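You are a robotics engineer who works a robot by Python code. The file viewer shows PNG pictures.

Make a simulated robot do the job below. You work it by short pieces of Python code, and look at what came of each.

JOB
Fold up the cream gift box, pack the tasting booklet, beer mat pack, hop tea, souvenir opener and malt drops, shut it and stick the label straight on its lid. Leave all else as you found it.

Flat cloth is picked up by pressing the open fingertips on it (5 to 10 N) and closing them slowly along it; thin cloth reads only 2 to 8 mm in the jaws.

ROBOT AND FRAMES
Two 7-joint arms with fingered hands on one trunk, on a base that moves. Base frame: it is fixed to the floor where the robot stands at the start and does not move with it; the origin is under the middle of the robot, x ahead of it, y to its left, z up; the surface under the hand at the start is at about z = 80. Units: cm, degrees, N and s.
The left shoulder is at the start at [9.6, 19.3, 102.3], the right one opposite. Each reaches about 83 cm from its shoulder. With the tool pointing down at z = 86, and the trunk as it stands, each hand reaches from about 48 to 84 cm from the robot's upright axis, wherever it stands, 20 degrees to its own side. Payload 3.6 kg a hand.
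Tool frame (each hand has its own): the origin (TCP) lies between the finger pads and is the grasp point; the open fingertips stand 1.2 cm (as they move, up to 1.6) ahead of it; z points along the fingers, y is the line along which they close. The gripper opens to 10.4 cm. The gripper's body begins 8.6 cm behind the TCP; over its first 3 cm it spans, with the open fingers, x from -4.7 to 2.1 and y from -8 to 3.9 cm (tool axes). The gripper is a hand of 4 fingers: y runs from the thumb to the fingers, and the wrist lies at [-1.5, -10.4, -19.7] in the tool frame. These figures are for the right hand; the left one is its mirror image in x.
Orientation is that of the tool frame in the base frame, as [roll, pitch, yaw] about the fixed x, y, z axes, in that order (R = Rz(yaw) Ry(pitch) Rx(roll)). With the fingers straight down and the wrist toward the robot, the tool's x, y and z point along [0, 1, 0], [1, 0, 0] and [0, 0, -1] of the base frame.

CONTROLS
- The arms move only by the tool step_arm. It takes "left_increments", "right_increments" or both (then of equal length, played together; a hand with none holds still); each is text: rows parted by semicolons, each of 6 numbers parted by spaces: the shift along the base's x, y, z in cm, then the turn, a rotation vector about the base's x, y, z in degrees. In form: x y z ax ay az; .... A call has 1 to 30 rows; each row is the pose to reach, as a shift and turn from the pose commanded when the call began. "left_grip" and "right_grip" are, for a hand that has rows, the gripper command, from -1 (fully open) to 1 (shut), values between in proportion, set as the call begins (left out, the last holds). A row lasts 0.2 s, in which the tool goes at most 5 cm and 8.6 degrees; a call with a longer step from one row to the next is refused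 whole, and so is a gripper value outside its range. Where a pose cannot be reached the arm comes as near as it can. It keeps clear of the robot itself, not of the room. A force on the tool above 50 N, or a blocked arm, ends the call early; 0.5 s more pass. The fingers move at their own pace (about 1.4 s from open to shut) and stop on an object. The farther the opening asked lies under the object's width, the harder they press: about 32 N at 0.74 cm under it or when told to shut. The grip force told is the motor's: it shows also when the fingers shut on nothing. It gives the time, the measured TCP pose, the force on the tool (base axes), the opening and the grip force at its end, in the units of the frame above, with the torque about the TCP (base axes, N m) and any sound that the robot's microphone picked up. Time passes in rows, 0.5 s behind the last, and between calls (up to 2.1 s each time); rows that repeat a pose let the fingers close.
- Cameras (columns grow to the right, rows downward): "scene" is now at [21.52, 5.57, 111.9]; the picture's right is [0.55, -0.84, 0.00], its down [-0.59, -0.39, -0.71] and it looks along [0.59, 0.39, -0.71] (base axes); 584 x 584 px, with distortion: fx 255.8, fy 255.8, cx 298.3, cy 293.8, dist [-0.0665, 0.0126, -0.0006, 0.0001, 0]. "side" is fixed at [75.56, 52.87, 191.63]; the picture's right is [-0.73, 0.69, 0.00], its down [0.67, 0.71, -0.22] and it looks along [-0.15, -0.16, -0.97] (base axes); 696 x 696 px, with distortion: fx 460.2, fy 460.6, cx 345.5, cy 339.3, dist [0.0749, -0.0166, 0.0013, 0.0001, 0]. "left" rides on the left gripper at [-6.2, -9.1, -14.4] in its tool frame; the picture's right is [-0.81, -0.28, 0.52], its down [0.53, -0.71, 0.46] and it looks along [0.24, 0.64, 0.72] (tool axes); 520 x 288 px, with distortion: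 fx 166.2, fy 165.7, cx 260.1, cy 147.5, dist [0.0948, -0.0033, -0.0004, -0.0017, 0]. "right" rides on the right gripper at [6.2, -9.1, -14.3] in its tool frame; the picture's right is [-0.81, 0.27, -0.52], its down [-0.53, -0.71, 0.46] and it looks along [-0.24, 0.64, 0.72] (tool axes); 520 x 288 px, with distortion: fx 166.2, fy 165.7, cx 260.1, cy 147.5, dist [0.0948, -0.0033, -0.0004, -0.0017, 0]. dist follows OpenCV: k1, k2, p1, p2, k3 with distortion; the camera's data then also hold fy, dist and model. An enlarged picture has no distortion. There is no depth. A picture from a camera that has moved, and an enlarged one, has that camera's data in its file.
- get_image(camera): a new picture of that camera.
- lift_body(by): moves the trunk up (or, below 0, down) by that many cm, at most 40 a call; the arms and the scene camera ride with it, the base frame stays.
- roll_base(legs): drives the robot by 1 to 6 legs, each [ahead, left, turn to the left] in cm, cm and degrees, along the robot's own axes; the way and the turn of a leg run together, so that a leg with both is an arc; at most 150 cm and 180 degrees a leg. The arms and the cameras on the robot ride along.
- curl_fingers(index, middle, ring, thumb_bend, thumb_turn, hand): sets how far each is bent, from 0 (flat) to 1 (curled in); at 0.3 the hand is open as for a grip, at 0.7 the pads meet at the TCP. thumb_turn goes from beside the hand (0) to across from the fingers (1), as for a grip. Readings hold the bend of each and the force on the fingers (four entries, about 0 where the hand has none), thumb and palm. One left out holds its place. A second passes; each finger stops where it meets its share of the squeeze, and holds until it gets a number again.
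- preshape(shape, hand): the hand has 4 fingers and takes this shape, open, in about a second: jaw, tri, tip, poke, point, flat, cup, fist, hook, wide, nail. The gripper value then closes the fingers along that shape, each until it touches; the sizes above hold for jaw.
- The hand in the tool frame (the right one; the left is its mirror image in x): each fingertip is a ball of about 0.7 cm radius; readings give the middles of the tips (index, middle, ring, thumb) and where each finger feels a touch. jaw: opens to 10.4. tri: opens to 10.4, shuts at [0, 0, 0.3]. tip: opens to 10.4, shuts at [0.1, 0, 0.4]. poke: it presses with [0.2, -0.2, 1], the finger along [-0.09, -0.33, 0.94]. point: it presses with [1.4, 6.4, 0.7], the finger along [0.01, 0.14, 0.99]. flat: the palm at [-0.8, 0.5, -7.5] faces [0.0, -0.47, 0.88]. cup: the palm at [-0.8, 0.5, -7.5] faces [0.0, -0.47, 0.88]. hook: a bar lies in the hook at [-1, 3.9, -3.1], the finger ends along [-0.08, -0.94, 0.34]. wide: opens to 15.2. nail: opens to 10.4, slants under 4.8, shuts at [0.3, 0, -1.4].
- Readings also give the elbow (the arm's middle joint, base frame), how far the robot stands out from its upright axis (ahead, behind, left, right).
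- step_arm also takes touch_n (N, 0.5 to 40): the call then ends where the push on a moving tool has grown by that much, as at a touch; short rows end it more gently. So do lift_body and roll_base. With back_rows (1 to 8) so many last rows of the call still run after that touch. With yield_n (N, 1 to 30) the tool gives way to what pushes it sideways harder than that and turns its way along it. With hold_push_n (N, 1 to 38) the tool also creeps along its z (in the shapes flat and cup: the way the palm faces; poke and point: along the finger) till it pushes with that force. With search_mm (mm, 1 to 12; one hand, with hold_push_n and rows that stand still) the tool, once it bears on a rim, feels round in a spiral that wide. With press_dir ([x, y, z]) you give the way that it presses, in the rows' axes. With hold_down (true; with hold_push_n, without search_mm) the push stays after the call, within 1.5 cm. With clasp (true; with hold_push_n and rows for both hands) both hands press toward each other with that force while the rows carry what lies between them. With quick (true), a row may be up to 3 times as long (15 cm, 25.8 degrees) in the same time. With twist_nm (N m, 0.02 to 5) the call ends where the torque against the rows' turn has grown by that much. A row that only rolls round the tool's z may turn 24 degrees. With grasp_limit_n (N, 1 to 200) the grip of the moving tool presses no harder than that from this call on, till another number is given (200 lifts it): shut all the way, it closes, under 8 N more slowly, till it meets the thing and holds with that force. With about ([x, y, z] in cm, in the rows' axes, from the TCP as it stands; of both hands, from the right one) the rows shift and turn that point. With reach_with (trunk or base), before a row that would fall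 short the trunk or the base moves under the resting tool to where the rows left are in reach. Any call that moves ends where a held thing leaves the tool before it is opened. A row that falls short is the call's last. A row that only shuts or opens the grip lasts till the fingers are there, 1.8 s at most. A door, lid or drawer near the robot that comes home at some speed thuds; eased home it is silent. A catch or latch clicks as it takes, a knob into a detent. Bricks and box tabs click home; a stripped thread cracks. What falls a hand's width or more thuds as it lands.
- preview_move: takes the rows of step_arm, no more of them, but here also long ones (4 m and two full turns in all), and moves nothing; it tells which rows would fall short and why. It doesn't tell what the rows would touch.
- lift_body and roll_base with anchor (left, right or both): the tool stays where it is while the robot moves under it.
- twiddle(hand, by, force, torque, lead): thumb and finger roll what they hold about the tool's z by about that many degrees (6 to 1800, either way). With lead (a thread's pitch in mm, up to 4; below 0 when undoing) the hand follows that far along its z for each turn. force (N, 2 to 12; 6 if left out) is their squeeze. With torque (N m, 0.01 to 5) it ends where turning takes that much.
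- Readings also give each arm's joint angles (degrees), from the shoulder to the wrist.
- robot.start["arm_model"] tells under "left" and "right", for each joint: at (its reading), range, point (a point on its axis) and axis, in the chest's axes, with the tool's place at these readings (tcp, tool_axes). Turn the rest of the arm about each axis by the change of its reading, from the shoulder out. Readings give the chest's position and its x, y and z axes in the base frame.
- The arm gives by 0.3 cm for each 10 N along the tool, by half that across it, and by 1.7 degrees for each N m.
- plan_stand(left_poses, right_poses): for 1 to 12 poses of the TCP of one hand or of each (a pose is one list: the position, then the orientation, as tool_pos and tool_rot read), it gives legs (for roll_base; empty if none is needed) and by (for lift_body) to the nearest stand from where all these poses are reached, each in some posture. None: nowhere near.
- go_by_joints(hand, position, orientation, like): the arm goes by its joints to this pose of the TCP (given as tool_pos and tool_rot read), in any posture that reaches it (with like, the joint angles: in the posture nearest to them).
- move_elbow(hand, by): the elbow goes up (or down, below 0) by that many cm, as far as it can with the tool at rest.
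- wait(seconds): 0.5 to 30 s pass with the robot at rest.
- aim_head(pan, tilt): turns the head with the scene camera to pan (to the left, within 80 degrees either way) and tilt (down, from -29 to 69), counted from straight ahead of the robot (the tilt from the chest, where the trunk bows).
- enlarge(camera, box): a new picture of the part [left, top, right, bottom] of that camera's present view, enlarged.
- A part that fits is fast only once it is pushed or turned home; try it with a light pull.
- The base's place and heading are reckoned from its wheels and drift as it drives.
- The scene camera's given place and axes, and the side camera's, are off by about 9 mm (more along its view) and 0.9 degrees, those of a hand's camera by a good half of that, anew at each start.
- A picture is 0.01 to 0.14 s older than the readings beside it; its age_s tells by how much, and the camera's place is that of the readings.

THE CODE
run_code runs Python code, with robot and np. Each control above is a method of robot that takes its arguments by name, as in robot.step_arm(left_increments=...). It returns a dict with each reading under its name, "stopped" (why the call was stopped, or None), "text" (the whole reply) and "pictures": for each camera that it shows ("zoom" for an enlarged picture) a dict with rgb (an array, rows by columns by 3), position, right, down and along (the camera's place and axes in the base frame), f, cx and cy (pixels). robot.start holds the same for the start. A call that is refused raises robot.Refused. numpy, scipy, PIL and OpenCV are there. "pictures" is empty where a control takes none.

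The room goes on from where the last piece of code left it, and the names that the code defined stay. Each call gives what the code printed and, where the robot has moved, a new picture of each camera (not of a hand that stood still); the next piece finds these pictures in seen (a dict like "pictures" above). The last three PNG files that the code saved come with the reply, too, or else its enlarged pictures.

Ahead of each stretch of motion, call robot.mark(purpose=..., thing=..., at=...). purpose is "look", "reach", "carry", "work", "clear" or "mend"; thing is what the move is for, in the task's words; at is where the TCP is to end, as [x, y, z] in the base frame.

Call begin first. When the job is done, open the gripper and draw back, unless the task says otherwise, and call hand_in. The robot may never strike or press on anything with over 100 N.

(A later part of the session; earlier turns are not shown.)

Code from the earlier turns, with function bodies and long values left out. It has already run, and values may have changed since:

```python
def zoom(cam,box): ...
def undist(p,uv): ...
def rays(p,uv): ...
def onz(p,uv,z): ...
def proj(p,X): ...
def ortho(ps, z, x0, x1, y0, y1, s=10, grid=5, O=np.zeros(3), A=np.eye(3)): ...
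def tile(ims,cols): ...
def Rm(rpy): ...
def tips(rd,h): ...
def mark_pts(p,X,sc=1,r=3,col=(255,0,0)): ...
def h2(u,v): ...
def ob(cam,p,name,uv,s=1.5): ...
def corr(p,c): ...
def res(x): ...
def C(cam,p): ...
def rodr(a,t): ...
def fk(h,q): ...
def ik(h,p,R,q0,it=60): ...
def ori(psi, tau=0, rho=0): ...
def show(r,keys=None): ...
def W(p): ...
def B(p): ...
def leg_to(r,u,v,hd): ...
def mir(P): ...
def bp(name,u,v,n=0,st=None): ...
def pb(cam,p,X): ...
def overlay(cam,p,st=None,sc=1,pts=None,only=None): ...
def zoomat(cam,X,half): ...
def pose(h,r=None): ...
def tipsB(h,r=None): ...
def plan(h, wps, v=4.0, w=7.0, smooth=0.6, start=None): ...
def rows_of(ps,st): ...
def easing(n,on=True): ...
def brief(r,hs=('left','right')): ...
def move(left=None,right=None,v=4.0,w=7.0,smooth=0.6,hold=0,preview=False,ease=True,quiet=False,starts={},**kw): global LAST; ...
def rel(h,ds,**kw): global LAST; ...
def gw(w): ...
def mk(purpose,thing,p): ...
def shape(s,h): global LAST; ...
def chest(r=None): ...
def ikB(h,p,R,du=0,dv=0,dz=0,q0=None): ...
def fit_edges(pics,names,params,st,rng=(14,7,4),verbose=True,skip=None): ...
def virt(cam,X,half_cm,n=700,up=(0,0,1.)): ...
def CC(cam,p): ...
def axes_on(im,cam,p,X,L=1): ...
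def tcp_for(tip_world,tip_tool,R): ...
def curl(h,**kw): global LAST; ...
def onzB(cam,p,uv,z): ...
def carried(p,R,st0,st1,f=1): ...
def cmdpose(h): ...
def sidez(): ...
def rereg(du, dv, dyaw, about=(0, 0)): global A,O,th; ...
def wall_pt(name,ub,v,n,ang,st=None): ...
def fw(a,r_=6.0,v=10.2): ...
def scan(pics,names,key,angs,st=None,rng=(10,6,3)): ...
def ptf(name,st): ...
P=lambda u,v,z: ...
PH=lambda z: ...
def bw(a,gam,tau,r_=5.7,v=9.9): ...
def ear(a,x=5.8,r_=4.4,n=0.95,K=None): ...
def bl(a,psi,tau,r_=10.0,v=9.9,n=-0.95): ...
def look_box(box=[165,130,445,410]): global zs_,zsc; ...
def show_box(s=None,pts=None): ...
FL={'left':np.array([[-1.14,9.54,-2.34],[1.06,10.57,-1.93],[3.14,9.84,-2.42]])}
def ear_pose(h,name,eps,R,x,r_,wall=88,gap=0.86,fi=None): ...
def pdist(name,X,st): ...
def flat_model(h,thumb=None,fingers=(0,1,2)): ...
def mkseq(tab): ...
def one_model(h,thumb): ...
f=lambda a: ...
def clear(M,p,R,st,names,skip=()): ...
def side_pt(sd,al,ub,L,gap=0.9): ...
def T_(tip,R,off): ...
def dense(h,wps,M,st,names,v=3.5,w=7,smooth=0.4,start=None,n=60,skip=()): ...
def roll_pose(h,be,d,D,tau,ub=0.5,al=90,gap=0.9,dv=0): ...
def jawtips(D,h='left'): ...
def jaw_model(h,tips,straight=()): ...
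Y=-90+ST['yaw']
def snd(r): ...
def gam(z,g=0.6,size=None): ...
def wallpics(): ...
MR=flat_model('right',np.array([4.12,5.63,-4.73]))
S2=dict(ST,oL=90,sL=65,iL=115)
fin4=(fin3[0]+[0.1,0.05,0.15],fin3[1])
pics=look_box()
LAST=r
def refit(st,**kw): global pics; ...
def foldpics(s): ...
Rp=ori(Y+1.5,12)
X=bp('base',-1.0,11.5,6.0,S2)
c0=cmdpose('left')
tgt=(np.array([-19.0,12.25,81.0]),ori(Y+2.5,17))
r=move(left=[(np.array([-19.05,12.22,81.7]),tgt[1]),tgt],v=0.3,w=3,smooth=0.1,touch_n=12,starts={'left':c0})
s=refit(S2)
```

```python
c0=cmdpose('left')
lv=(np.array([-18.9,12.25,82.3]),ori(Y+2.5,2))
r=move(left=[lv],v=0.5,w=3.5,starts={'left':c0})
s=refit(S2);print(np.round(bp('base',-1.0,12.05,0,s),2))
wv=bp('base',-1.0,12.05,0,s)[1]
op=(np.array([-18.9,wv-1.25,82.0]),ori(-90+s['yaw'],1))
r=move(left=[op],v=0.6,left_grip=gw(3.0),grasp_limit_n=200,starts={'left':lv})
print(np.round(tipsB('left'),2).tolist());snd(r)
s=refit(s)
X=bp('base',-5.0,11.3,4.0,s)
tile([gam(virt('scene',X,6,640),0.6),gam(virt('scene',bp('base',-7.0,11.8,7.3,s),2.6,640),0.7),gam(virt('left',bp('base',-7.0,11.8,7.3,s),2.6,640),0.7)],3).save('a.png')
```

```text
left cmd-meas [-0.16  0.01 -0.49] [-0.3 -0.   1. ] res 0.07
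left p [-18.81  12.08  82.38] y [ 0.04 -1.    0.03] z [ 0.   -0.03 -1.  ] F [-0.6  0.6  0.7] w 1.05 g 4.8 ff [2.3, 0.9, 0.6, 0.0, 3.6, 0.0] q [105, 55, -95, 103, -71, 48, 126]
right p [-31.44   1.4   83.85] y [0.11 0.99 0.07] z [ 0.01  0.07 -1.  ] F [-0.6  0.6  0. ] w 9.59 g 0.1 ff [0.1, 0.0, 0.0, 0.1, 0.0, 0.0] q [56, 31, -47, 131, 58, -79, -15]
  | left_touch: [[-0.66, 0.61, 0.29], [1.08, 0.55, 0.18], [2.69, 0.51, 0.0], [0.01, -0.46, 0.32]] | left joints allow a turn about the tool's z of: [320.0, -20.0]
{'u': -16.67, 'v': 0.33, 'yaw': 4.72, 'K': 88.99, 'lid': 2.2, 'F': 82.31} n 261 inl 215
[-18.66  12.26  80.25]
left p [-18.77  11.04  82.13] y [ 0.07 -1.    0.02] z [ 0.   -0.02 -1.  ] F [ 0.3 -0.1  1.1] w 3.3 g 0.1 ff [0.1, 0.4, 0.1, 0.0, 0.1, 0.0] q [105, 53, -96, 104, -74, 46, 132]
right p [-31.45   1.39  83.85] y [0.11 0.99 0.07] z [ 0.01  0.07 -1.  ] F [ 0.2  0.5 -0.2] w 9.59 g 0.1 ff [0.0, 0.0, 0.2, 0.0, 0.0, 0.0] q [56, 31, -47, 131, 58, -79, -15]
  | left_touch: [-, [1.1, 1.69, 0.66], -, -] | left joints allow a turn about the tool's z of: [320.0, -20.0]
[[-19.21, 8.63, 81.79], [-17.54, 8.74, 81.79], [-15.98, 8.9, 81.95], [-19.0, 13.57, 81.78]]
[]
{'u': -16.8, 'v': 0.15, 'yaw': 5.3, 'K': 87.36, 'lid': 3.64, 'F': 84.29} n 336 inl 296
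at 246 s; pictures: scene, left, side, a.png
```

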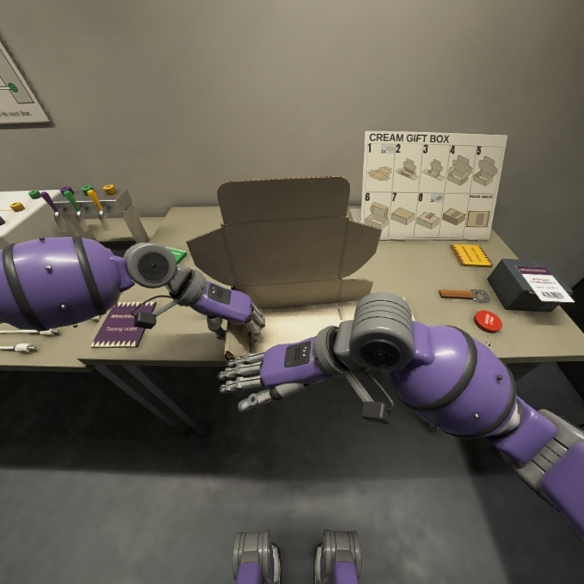

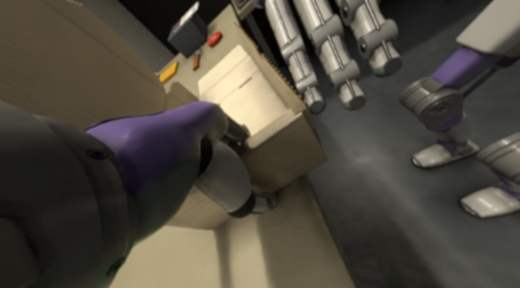

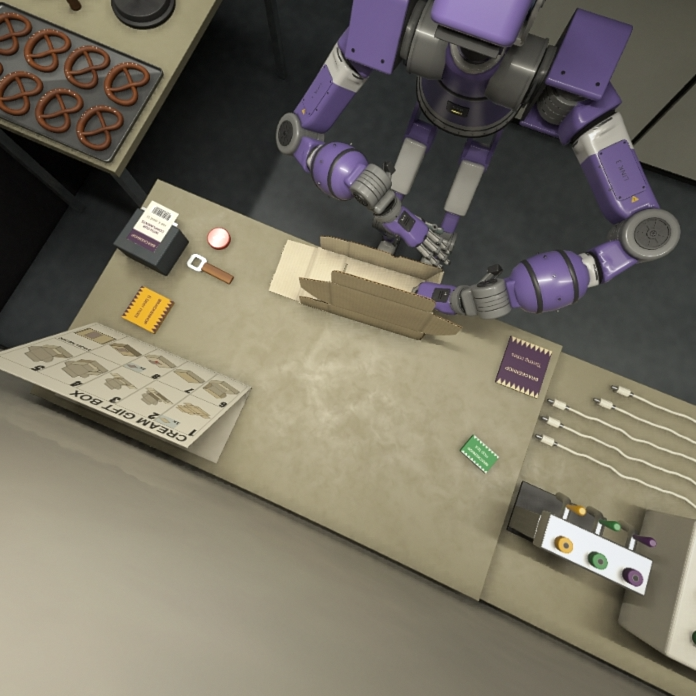

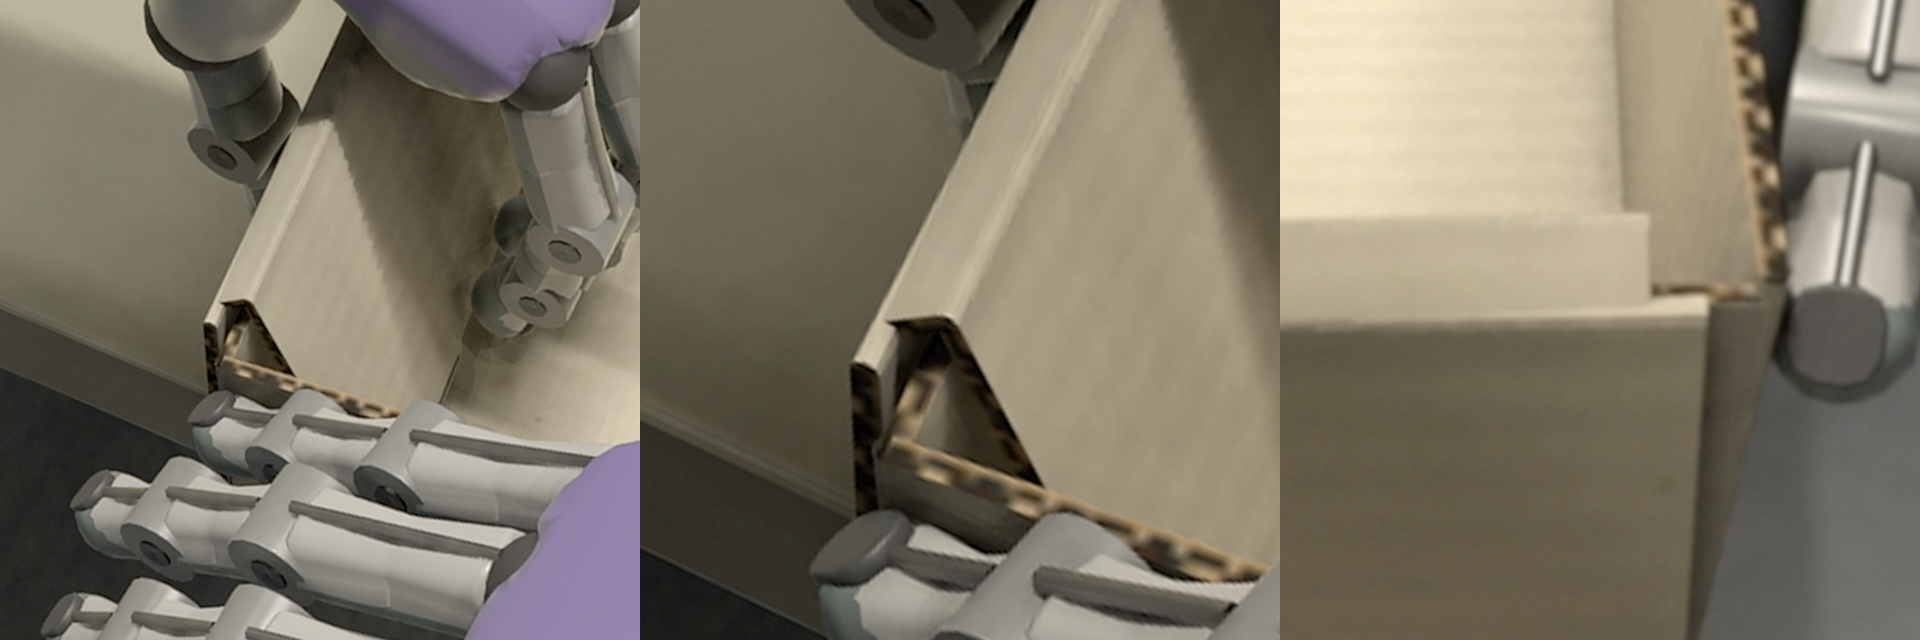

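```python
S2.update({k:s[k] for k in ('u','v','yaw','K','lid','F')})
r=rel('left',[(0,0,-0.4),(0,0,-0.8),(0,0,-1.05),(0,0,-1.05),(0,0,-1.05),(0,0,-1.05)],hold_push_n=22,hold_down=True)
print(np.round(tipsB('left'),2).tolist(),np.round(tipsB('right'),2).tolist())
r=rel('right',[(0.3,0,-0.1),(0.6,0,-0.15),(0.85,0,-0.2),(1.1,0,-0.2)],touch_n=7);snd(r)
print(np.round(tipsB('right'),2).tolist())
s=refit(S2,F=87);foldpics(s)
```

```text
left p [-18.86  10.74  81.39] y [ 0.06 -1.    0.04] z [ 0.   -0.04 -1.  ] F [-1.6  3.  23.3] w 2.82 g 0.0 ff [22.8, 1.9, 0.1, 0.0, 1.1, 0.1] q [104, 53, -95, 102, -73, 45, 130]
  | left_mean force: [-2.69, -0.28, 24.38] | left_touch: [[-1.05, 2.09, 1.17], [0.95, 2.02, 1.12], -, [0.04, -1.67, 0.31]] | right_mean force: [0.19, -0.32, 0.07] | left joints allow a turn about the tool's z of: [320.0, -20.0]
[[-19.31, 8.71, 81.07], [-17.83, 8.68, 81.1], [-16.07, 8.6, 81.26], [-18.94, 13.02, 80.99]] [[-31.62, 10.86, 87.01], [-29.22, 11.56, 86.56], [-27.12, 10.49, 86.83], [-35.01, 7.07, 88.92]]
right p [-30.46   1.31  83.69] y [0.11 0.99 0.07] z [ 0.01  0.07 -1.  ] F [-0.8 -0.4 -0.8] w 9.59 g 0.0 ff [0.1, 0.0, 1.0, 0.0, 0.0, 0.0] q [57, 30, -46, 128, 58, -79, -16]
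  | left_touch: [[-1.1, 2.21, 1.24], [0.81, 2.12, 1.22], -, [-0.04, -1.57, 0.38]] | right_touch: [-, -, [-3.79, 9.82, -2.51], -] | right joints allow a turn about the tool's z of: [110.0, -200.0]
[]
[[-30.6, 10.81, 86.88], [-28.2, 11.51, 86.42], [-26.26, 10.35, 86.73], [-33.97, 7.02, 88.79]]
{'u': -16.8, 'v': 0.25, 'yaw': 5.16, 'K': 87.42, 'lid': 3.47, 'F': 89.25} n 337 inl 289
at 249 s; pictures: scene, right, left, side, a.png
```

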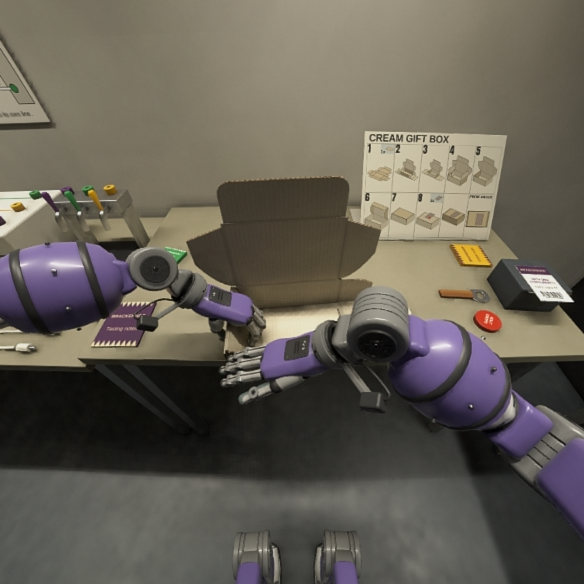

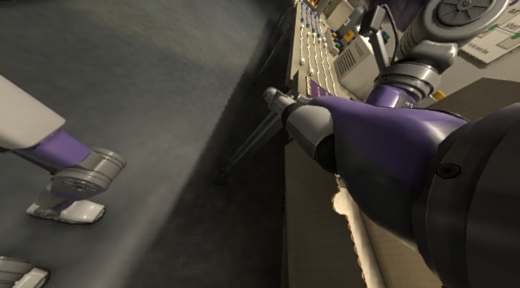

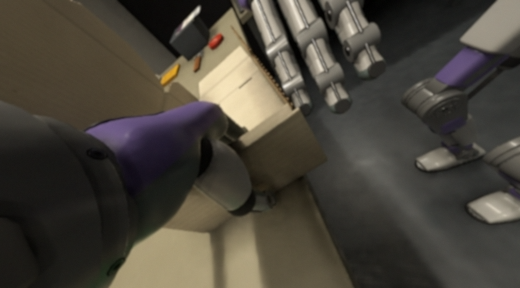

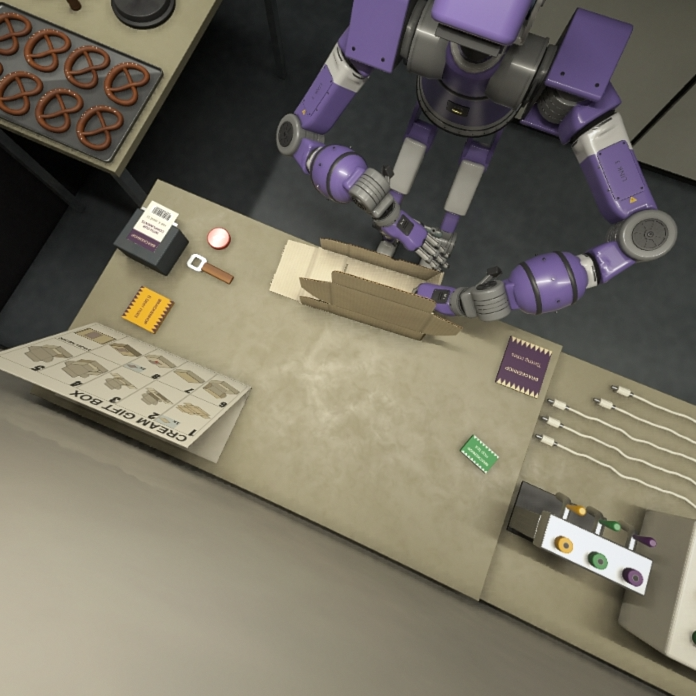

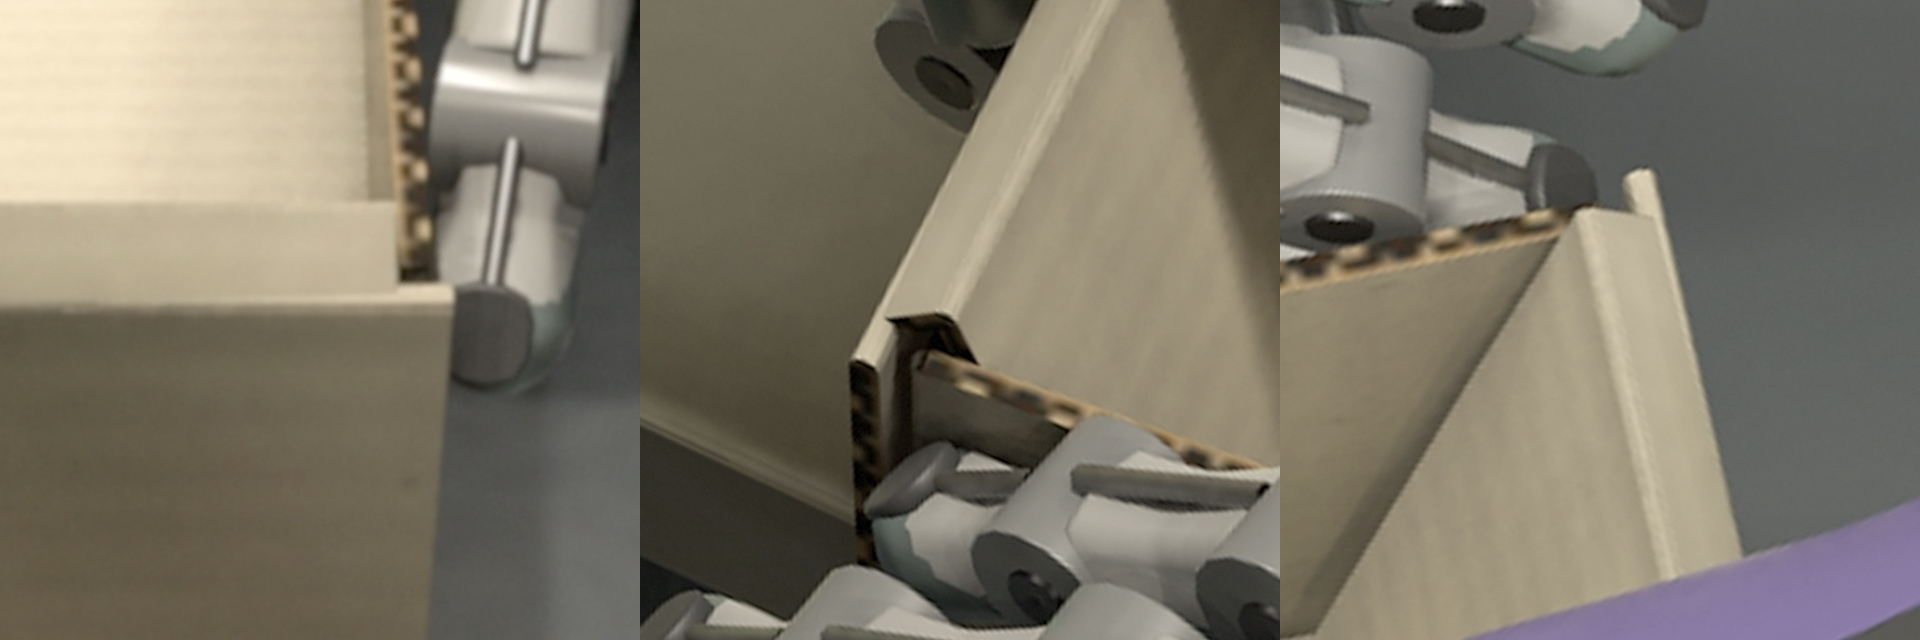

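```python
S2.update({k:s[k] for k in ('u','v','yaw','K','lid','F')})
s3=fit_edges(pics,['oL','iL'],['oL','iL'],dict(S2,oL=87,sL=45,iL=115),rng=(6,3))
ridge=bp('sL',-6.6,20.55,-0.15,s3);print(ridge)
md=FL['right'][1];Rs=ori(63,20);hd=np.array([np.cos(np.radians(63)),np.sin(np.radians(63)),0])
tip=ridge+hd*0.6+[0,0,0.68]
p0,R0=pose('right')
way=[(p0+[-1.2,0,0.3],R0),(p0+[-1.8,0,3.8],ori(76,10)),T_(tip+[-0.6,-0.3,2.0],Rs,md),T_(tip+[0,0,0.5],Rs,md)]
dense('right',way,MR,s3,['F','eFR','oL','sL','iL','table'])
pl,Rl=pose('left');MLj=jaw_model('left',LAST['left_fingertips'])
XL=MLj[0][:,:3]@Rl.T+pl
for p,R in way[-2:]+[T_(tip-[0,0,0.5],ori(63,26),md)]:
    XR=MR[0][:,:3]@R.T+p;d=np.linalg.norm(XR[:,None]-XL[None],axis=2)-MR[0][:,3][:,None]-MLj[0][:,3][None];i,j=np.unravel_index(d.argmin(),d.shape);print(round(d.min(),2),MR[1][i],MLj[1][j],clear(MR,p,R,s3,['F','eFR','oL','sL']))
r=move(right=way+[T_(tip-[0,0,1.5],Rs,md)],preview=True)
```

```text
{'oL': 85.76, 'iL': 113.27} n 40 inl 30
[-24.48243001  11.95604444  88.67837533]
{'F': (-0.3, 'f2_0', 0.0), 'eFR': (7.8, 'wrist', 0.0), 'oL': (0.6, 'f2_0', 0.0), 'sL': (0.6, 'f1_0', 1.0), 'iL': (0.2, 'f2_0', 0.0), 'table': (6.8, 'f2_0', 0.0)}
1.57 f2_0 palm {'F': '2.6 f1_1', 'eFR': '10.2 wrist', 'oL': '2.4 f1_0', 'sL': '1.9 f1_0'}
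0.62 f2_0 palm {'F': '1.3 f1_2', 'eFR': '9.3 wrist', 'oL': '0.9 f1_0', 'sL': '0.6 f1_0'}
0.68 f2_0 palm {'F': '0.1 f1_3', 'eFR': '8.2 wrist', 'oL': '-0.1 f1_0', 'sL': '-0.5 f1_1'}
6 rows: every row is in reach
right fingertips at the last pose, as now bent (base frame): [[28.6, 41.6, 88.1], [31.0, 42.6, 87.9], [33.0, 41.5, 88.0], [25.4, 37.4, 88.8]]
at 249 s; pictures: scene, side
```

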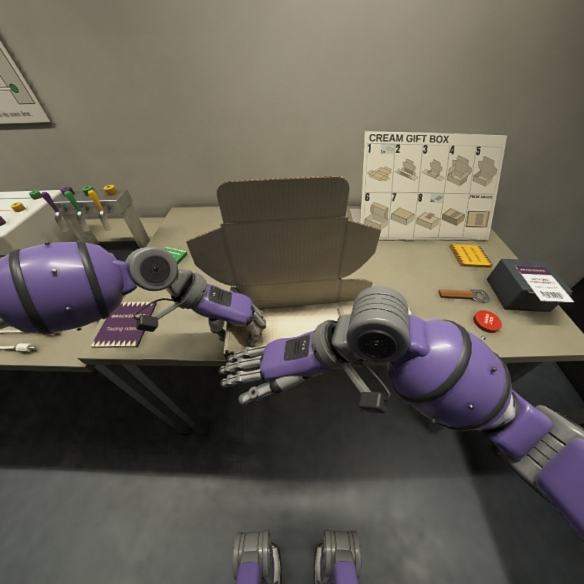

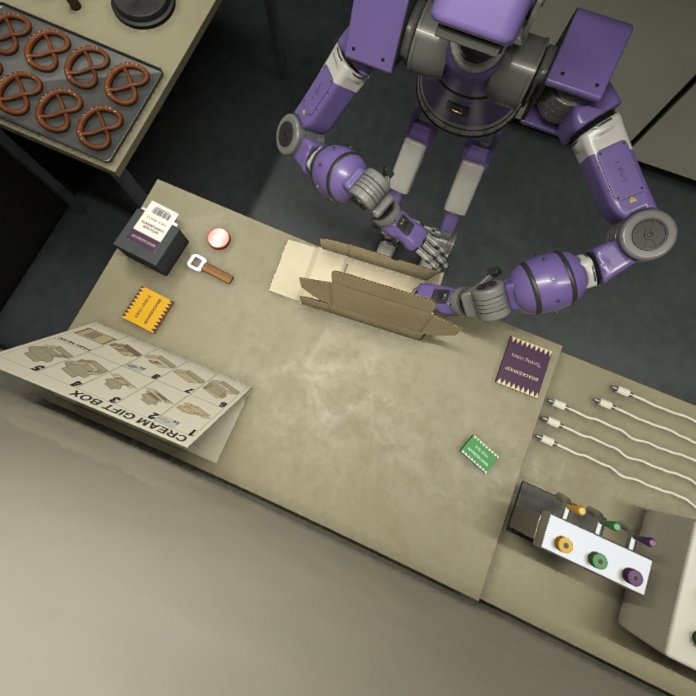

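```python
tip=tip+[0,-0.15,0]
way=[(p0+[-1.2,0,0.3],R0),(p0+[-1.8,0,3.8],ori(76,10)),T_(tip+[-0.6,-0.3,2.0],Rs,md),T_(tip+[0,0,0.5],Rs,md)]
mk('mend','left inner wall of the gift box',way[-1][0])
r=move(right=way,v=2.0,smooth=0.3)
dn=[T_(tip+[0,0,-0.2],Rs,md),T_(tip+[0.05,-0.35,-1.2],ori(63,19),md)]
r=move(right=dn,v=0.3,smooth=0.1,touch_n=16,starts={'right':way[-1]});snd(r)
print(np.round(tipsB('right'),2).tolist(),np.round(tipsB('left'),2).tolist())
s=refit(S2,F=88)
X=bp('base',-5.0,11.3,4.0,s)
tile([gam(virt('scene',X,6,640),0.6),gam(virt('side',bp('base',-7.0,11.8,7.3,s),3,640),0.7),gam(virt('left',bp('base',-6.0,11.8,7.3,s),3,640),0.7)],3).save('a.png')
```

```text
left p [-18.81  10.76  81.37] y [ 0.06 -1.    0.04] z [ 0.01 -0.04 -1.  ] F [-2.8  1.8 21.3] w 3.03 g 0.1 ff [8.8, 12.9, 0.0, 0.0, 1.7, 0.0] q [104, 53, -95, 102, -73, 45, 129]
right p [-29.53   4.72  84.51] y [0.43 0.84 0.34] z [ 0.15  0.3  -0.94] F [-0.4 -0.6  0.6] w 9.59 g 0.0 ff [0.0, 0.0, 0.0, 0.0, 0.1, 0.0] q [41, 28, -43, 135, 35, -63, -2]
  | left_touch: [[-1.01, 2.37, 1.19], [0.81, 2.09, 1.16], -, [-0.01, -1.6, 0.3]] | right joints allow a turn about the tool's z of: [60.0, -300.0]
left p [-18.83  10.74  81.4 ] y [ 0.06 -1.    0.04] z [ 0.   -0.04 -1.  ] F [-2.6  1.8 22. ] w 2.97 g 0.0 ff [21.0, 3.0, 0.1, 0.0, 1.5, 0.1] q [104, 53, -95, 102, -73, 45, 129]
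right p [-29.19   4.33  83.02] y [0.43 0.84 0.33] z [ 0.15  0.29 -0.94] F [0.  1.3 1.4] w 9.59 g 0.0 ff [0.0, 2.2, 0.0, 0.0, 0.0, 0.1] q [40, 29, -43, 133, 36, -60, -4]
  | left_touch: [[-0.98, 2.47, 1.23], [0.89, 1.88, 0.95], -, [-0.09, -1.74, 0.29]] | right_touch: [-, [-1.17, 9.97, -2.29], -, -] | right joints allow a turn about the tool's z of: [60.0, -290.0]
[]
[[-26.48, 12.21, 88.6], [-23.95, 12.27, 88.78], [-22.37, 10.31, 88.53], [-31.15, 9.55, 89.34]] [[-19.23, 8.36, 81.06], [-17.63, 8.7, 81.12], [-16.04, 8.59, 81.28], [-18.9, 13.01, 81.0]]
{'u': -16.82, 'v': 0.22, 'yaw': 5.26, 'K': 87.43, 'lid': 3.41, 'F': 89.47} n 390 inl 325
at 253 s; pictures: scene, right, side, a.png
```

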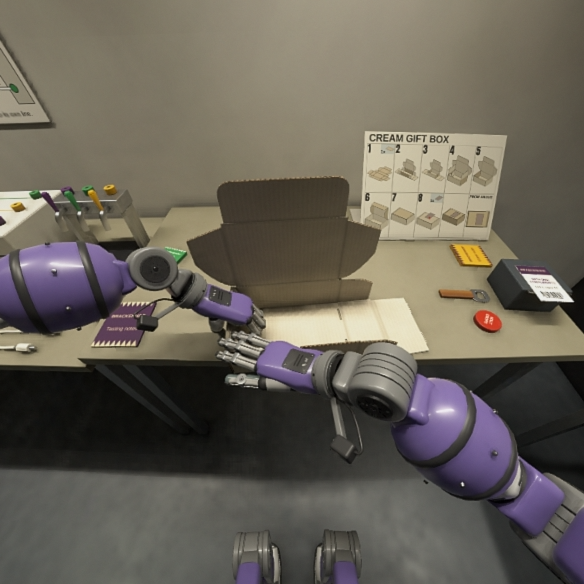

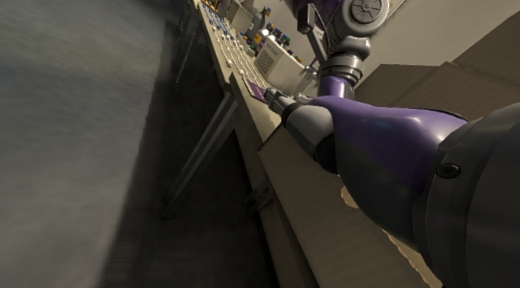

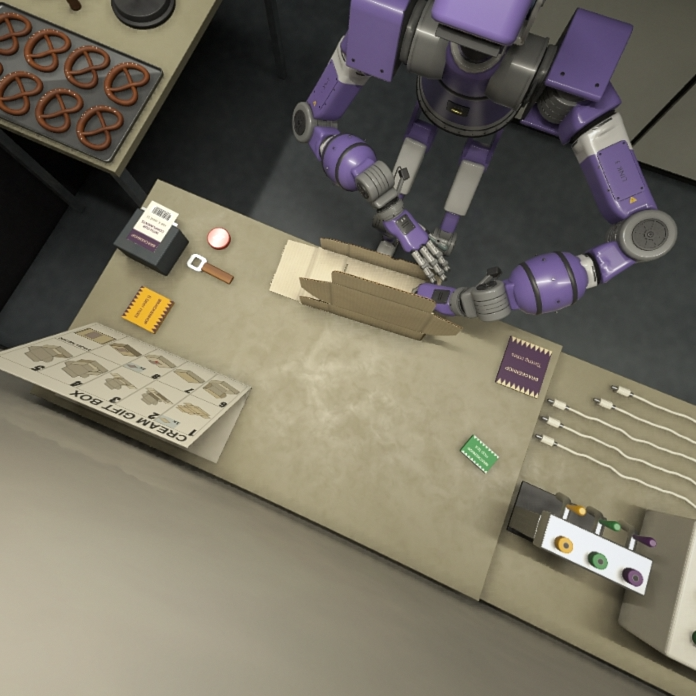

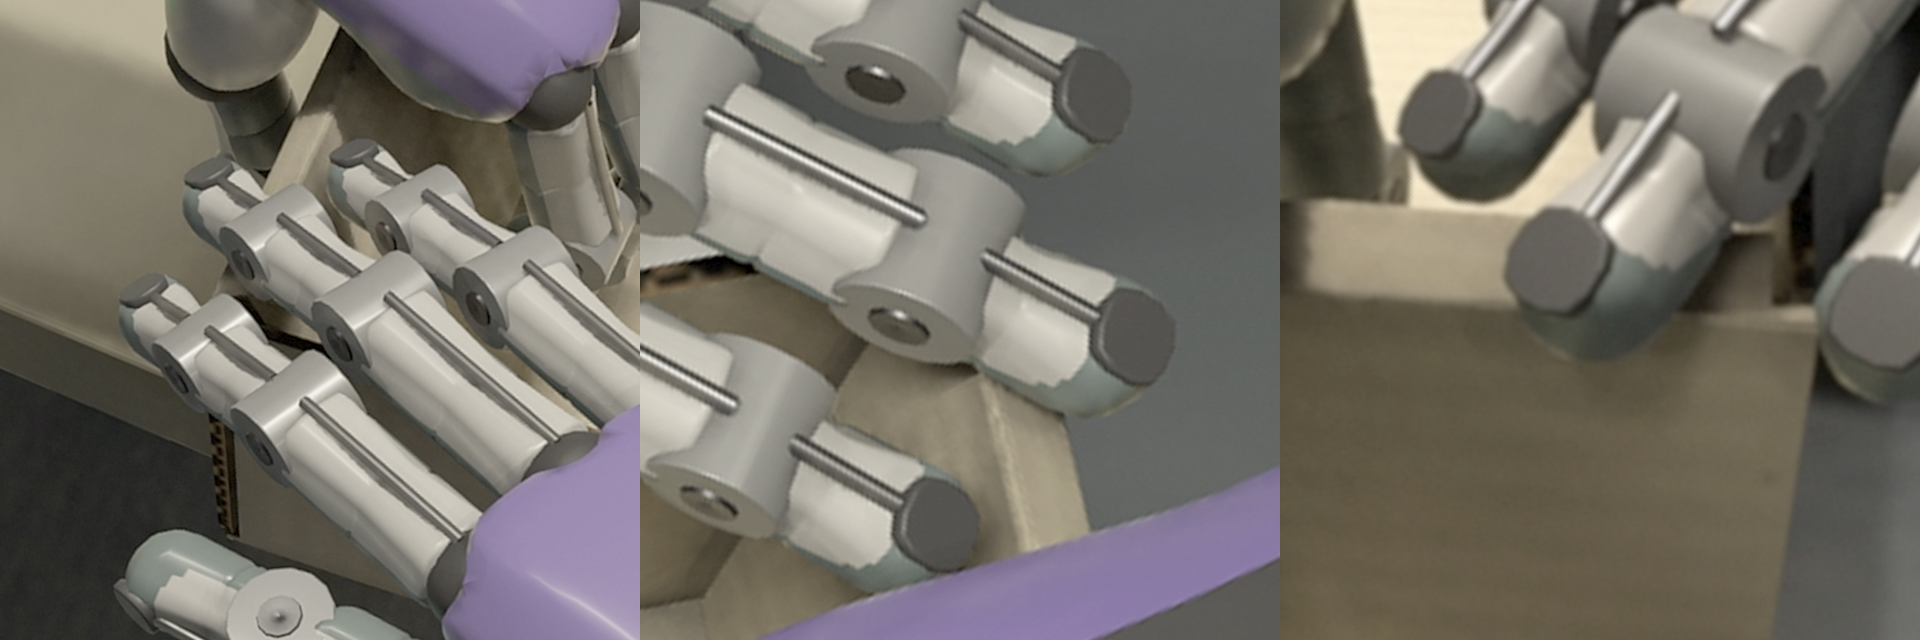

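```python
r=rel('right',[(0,-0.05,0),(0,-0.1,0),(0,-0.15,0),(0,-0.2,0),(0,-0.2,0),(0,-0.2,0),(0,-0.2,0)],hold_push_n=26,press_dir=[0,0,-1]);snd(r)
print(np.round(tipsB('right'),2).tolist(),np.round(tipsB('left'),2).tolist())
s=refit(S2,F=88)
X=bp('base',-5.0,11.3,4.0,s)
tile([gam(virt('scene',X,6,640),0.6),gam(virt('side',bp('base',-6.0,11.8,7.3,s),3,640),0.7),gam(virt('left',bp('base',-6.0,11.8,7.3,s),3,640),0.7)],3).save('a.png')
```

```text
right p [-29.15   4.32  81.07] y [0.42 0.82 0.38] z [ 0.18  0.34 -0.92] F [-2.1  0.2 17.2] w 9.59 g 0.1 ff [0.1, 16.0, 0.2, 0.0, 0.0, 0.0] q [36, 31, -43, 130, 36, -52, -8]
  | left_mean force: [-0.49, 0.38, 21.85] | left_touch: [[-0.97, 2.39, 1.16], -, -, [-0.01, -1.72, 0.36]] | right_mean force: [-0.78, -0.2, 14.82] | right_touch: [-, [-1.08, 10.46, -3.34], [-2.92, 10.55, -2.34], -] | right joints allow a turn about the tool's z of: [50.0, -290.0]
[]
[[-26.62, 11.93, 87.08], [-23.92, 12.08, 88.34], [-22.51, 10.04, 87.05], [-31.31, 9.24, 87.56]] [[-19.31, 8.46, 81.14], [-17.61, 8.69, 81.11], [-16.03, 8.59, 81.28], [-18.9, 13.0, 80.98]]
{'u': -16.81, 'v': 0.22, 'yaw': 5.23, 'K': 87.73, 'lid': 3.01, 'F': 89.44} n 404 inl 345
at 255 s; pictures: scene, right, side, a.png
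```

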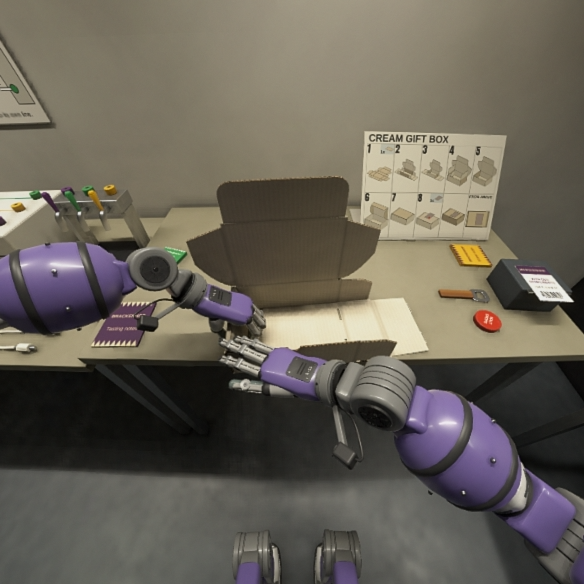

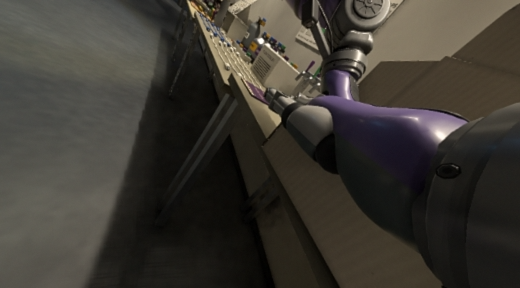

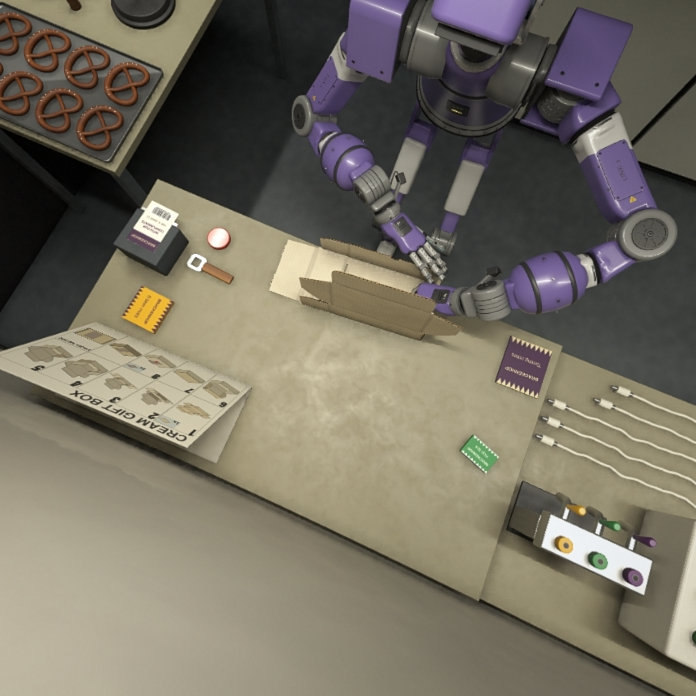

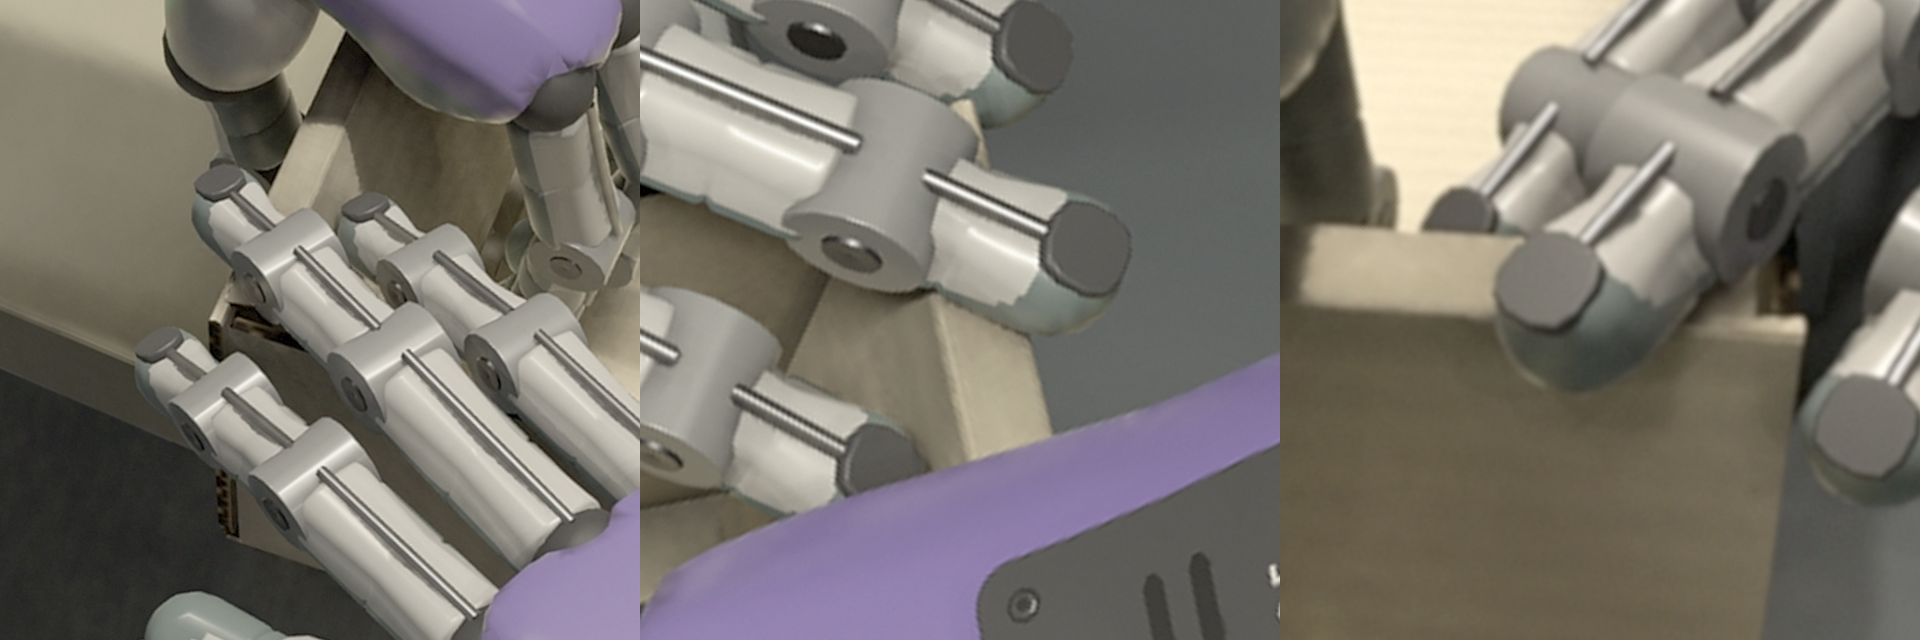

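```python
S2.update({k:s[k] for k in ('u','v','yaw','K','lid','F')})
S9=dict(S2,oL=90,sL=90,iL=90)
X=bp('base',-3.5,11.3,0.3,S9)
va=virt('scene',X,3,640);vb=virt('side',X,4,640);vc=virt('scene',bp('base',-7.6,11.8,7.6,S9),1.6,640)
slot=np.array([bp('base',u_,v_,0.15,S9) for u_ in (-2.5,-5.8) for v_ in (11.2,11.7)])
tile([gam(va,0.5),overlay('scene',dict(va,rgb=np.array(gam(va,0.5))),S9,pts=slot,only=['iL']),gam(vb,0.6),gam(vc,0.5)],2).save('a.png')
```

```text
at 255 s; pictures: a.png
```

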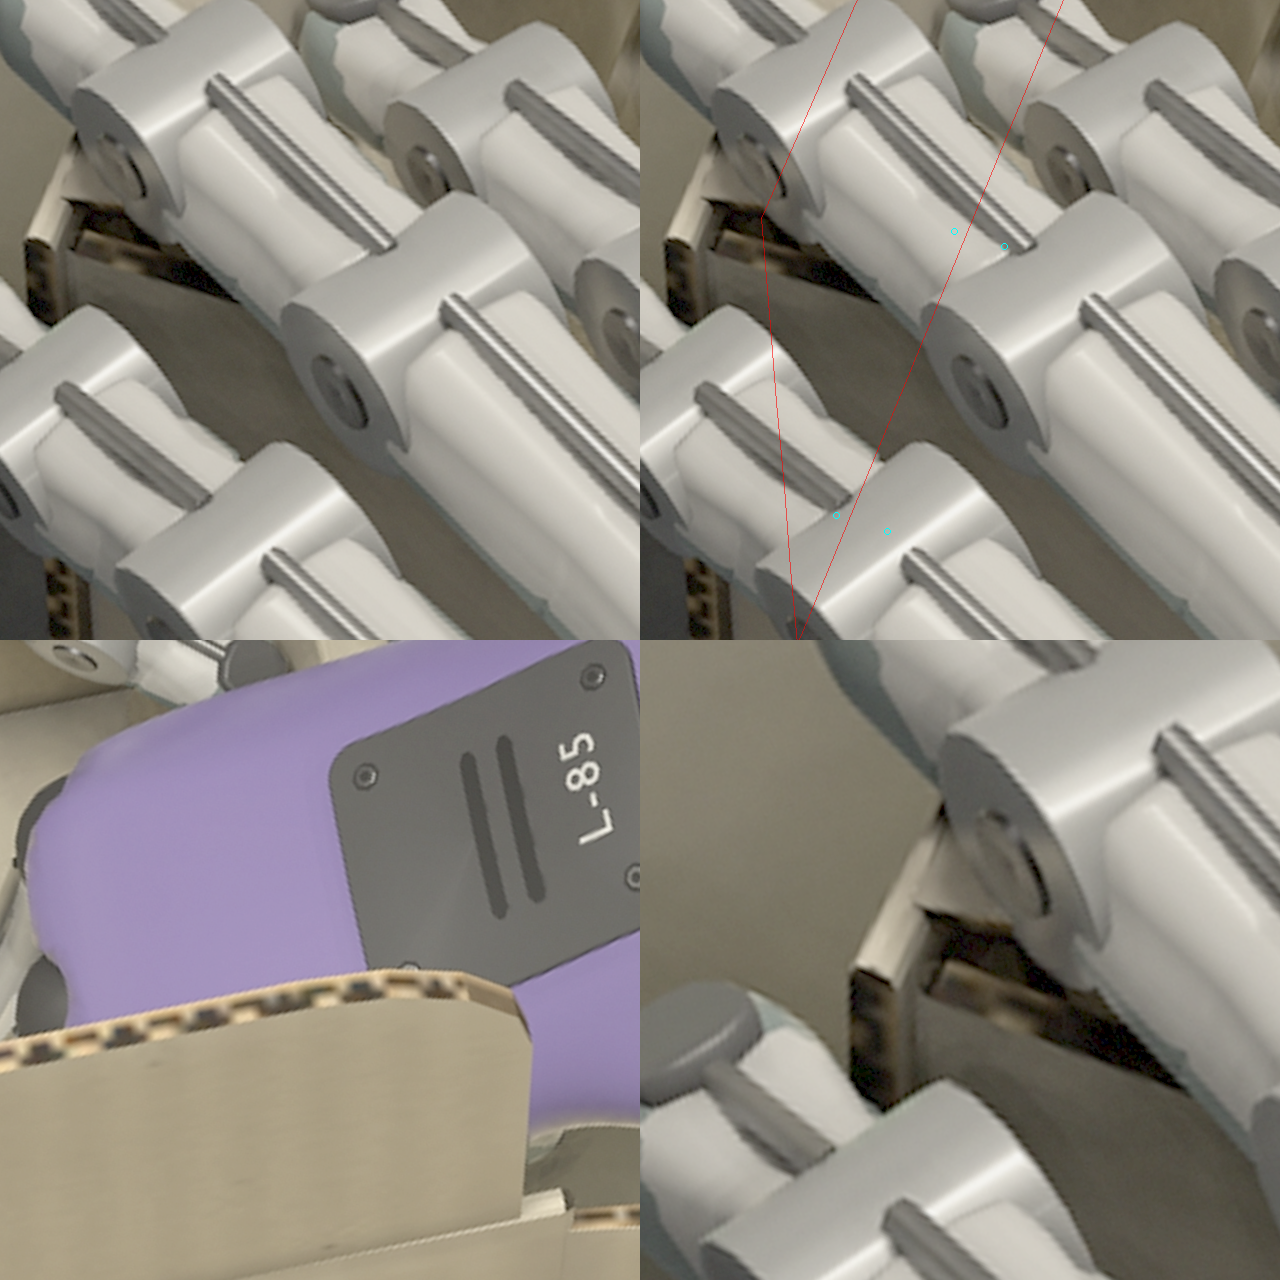

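```python
X=bp('base',1.0,11.0,0.3,S9)
va=virt('scene',X,3,800)
slot=np.array([bp('base',u_,v_,0.15,S9) for u_ in (2.5,0,-1,1) for v_ in (11.2,11.7)])
tile([gam(va,0.45),overlay('scene',dict(va,rgb=np.array(gam(va,0.45))),S9,pts=slot,only=['iL'])],2).save('a.png')
```

```text
at 255 s; pictures: a.png
```

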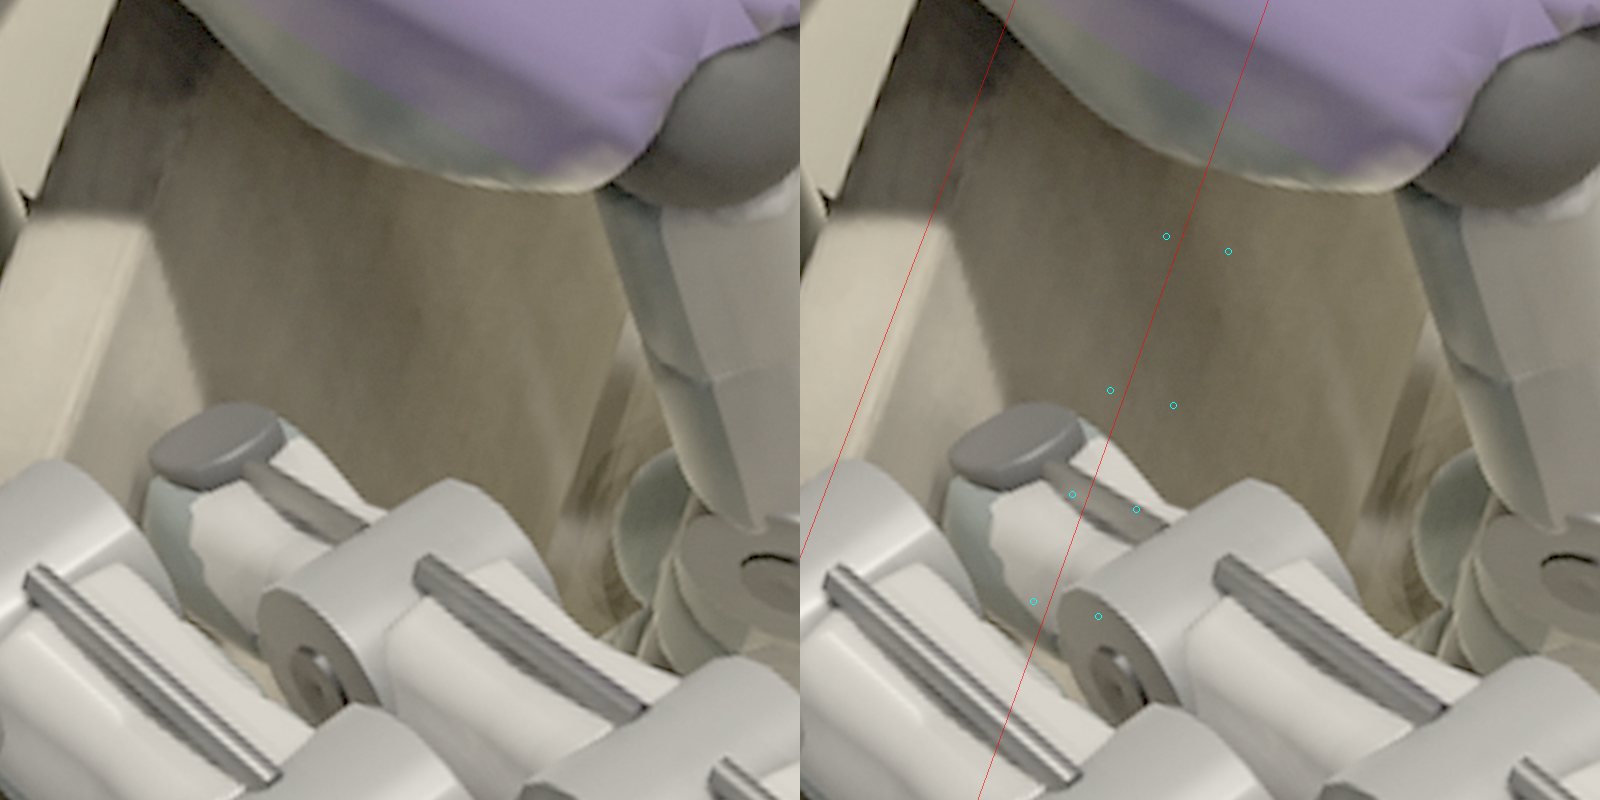

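```python
r=robot.curl_fingers(middle=0.85,ring=0.85,hand='left');LAST=r;brief(r);snd(r)
print(r['left_bend'],np.round(tipsB('right'),2).tolist(),np.round(tipsB('left'),2).tolist())
va=virt('scene',X,3,640);vc=virt('scene',bp('base',-7.6,11.8,7.6,S9),1.6,640)
tile([gam(va,0.45),overlay('scene',dict(va,rgb=np.array(gam(va,0.45))),S9,pts=slot,only=['iL']),gam(vc,0.5)],3).save('a.png')
```

```text
left p [-18.8   10.48  81.37] y [ 0.06 -1.    0.04] z [ 0.   -0.04 -1.  ] F [ 1.8 -5.4 19.2] w 3.1 g 17.7 ff [21.4, 7.0, 2.9, 0.0, 4.6, 0.0] q [104, 52, -95, 102, -73, 45, 130]
right p [-29.12   4.4   81.39] y [0.42 0.82 0.39] z [ 0.19  0.34 -0.92] F [ 1.2  3.3 20.3] w 9.59 g 0.0 ff [0.0, 21.5, 0.0, 0.0, 0.0, 0.0] q [37, 31, -43, 131, 36, -51, -8]
  | left_mean force: [1.22, -2.11, 20.64] | left_touch: [[-0.84, 2.02, 1.1], [0.73, -0.99, -0.52], [2.55, -0.98, -1.11], [0.1, -2.03, 0.35]] | right_mean force: [-0.46, 2.44, 21.09] | right_touch: [-, [-1.08, 10.47, -2.87], -, -]
[]
[0.6, 0.76, 0.76, 0.58, 1.0] [[-26.65, 11.99, 87.47], [-24.04, 12.25, 88.28], [-22.54, 10.1, 87.46], [-31.34, 9.29, 87.89]] [[-19.23, 8.3, 81.16], [-17.84, 10.94, 82.29], [-16.36, 11.2, 82.44], [-19.04, 12.9, 80.98]]
at 256 s; pictures: scene, side, a.png
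```

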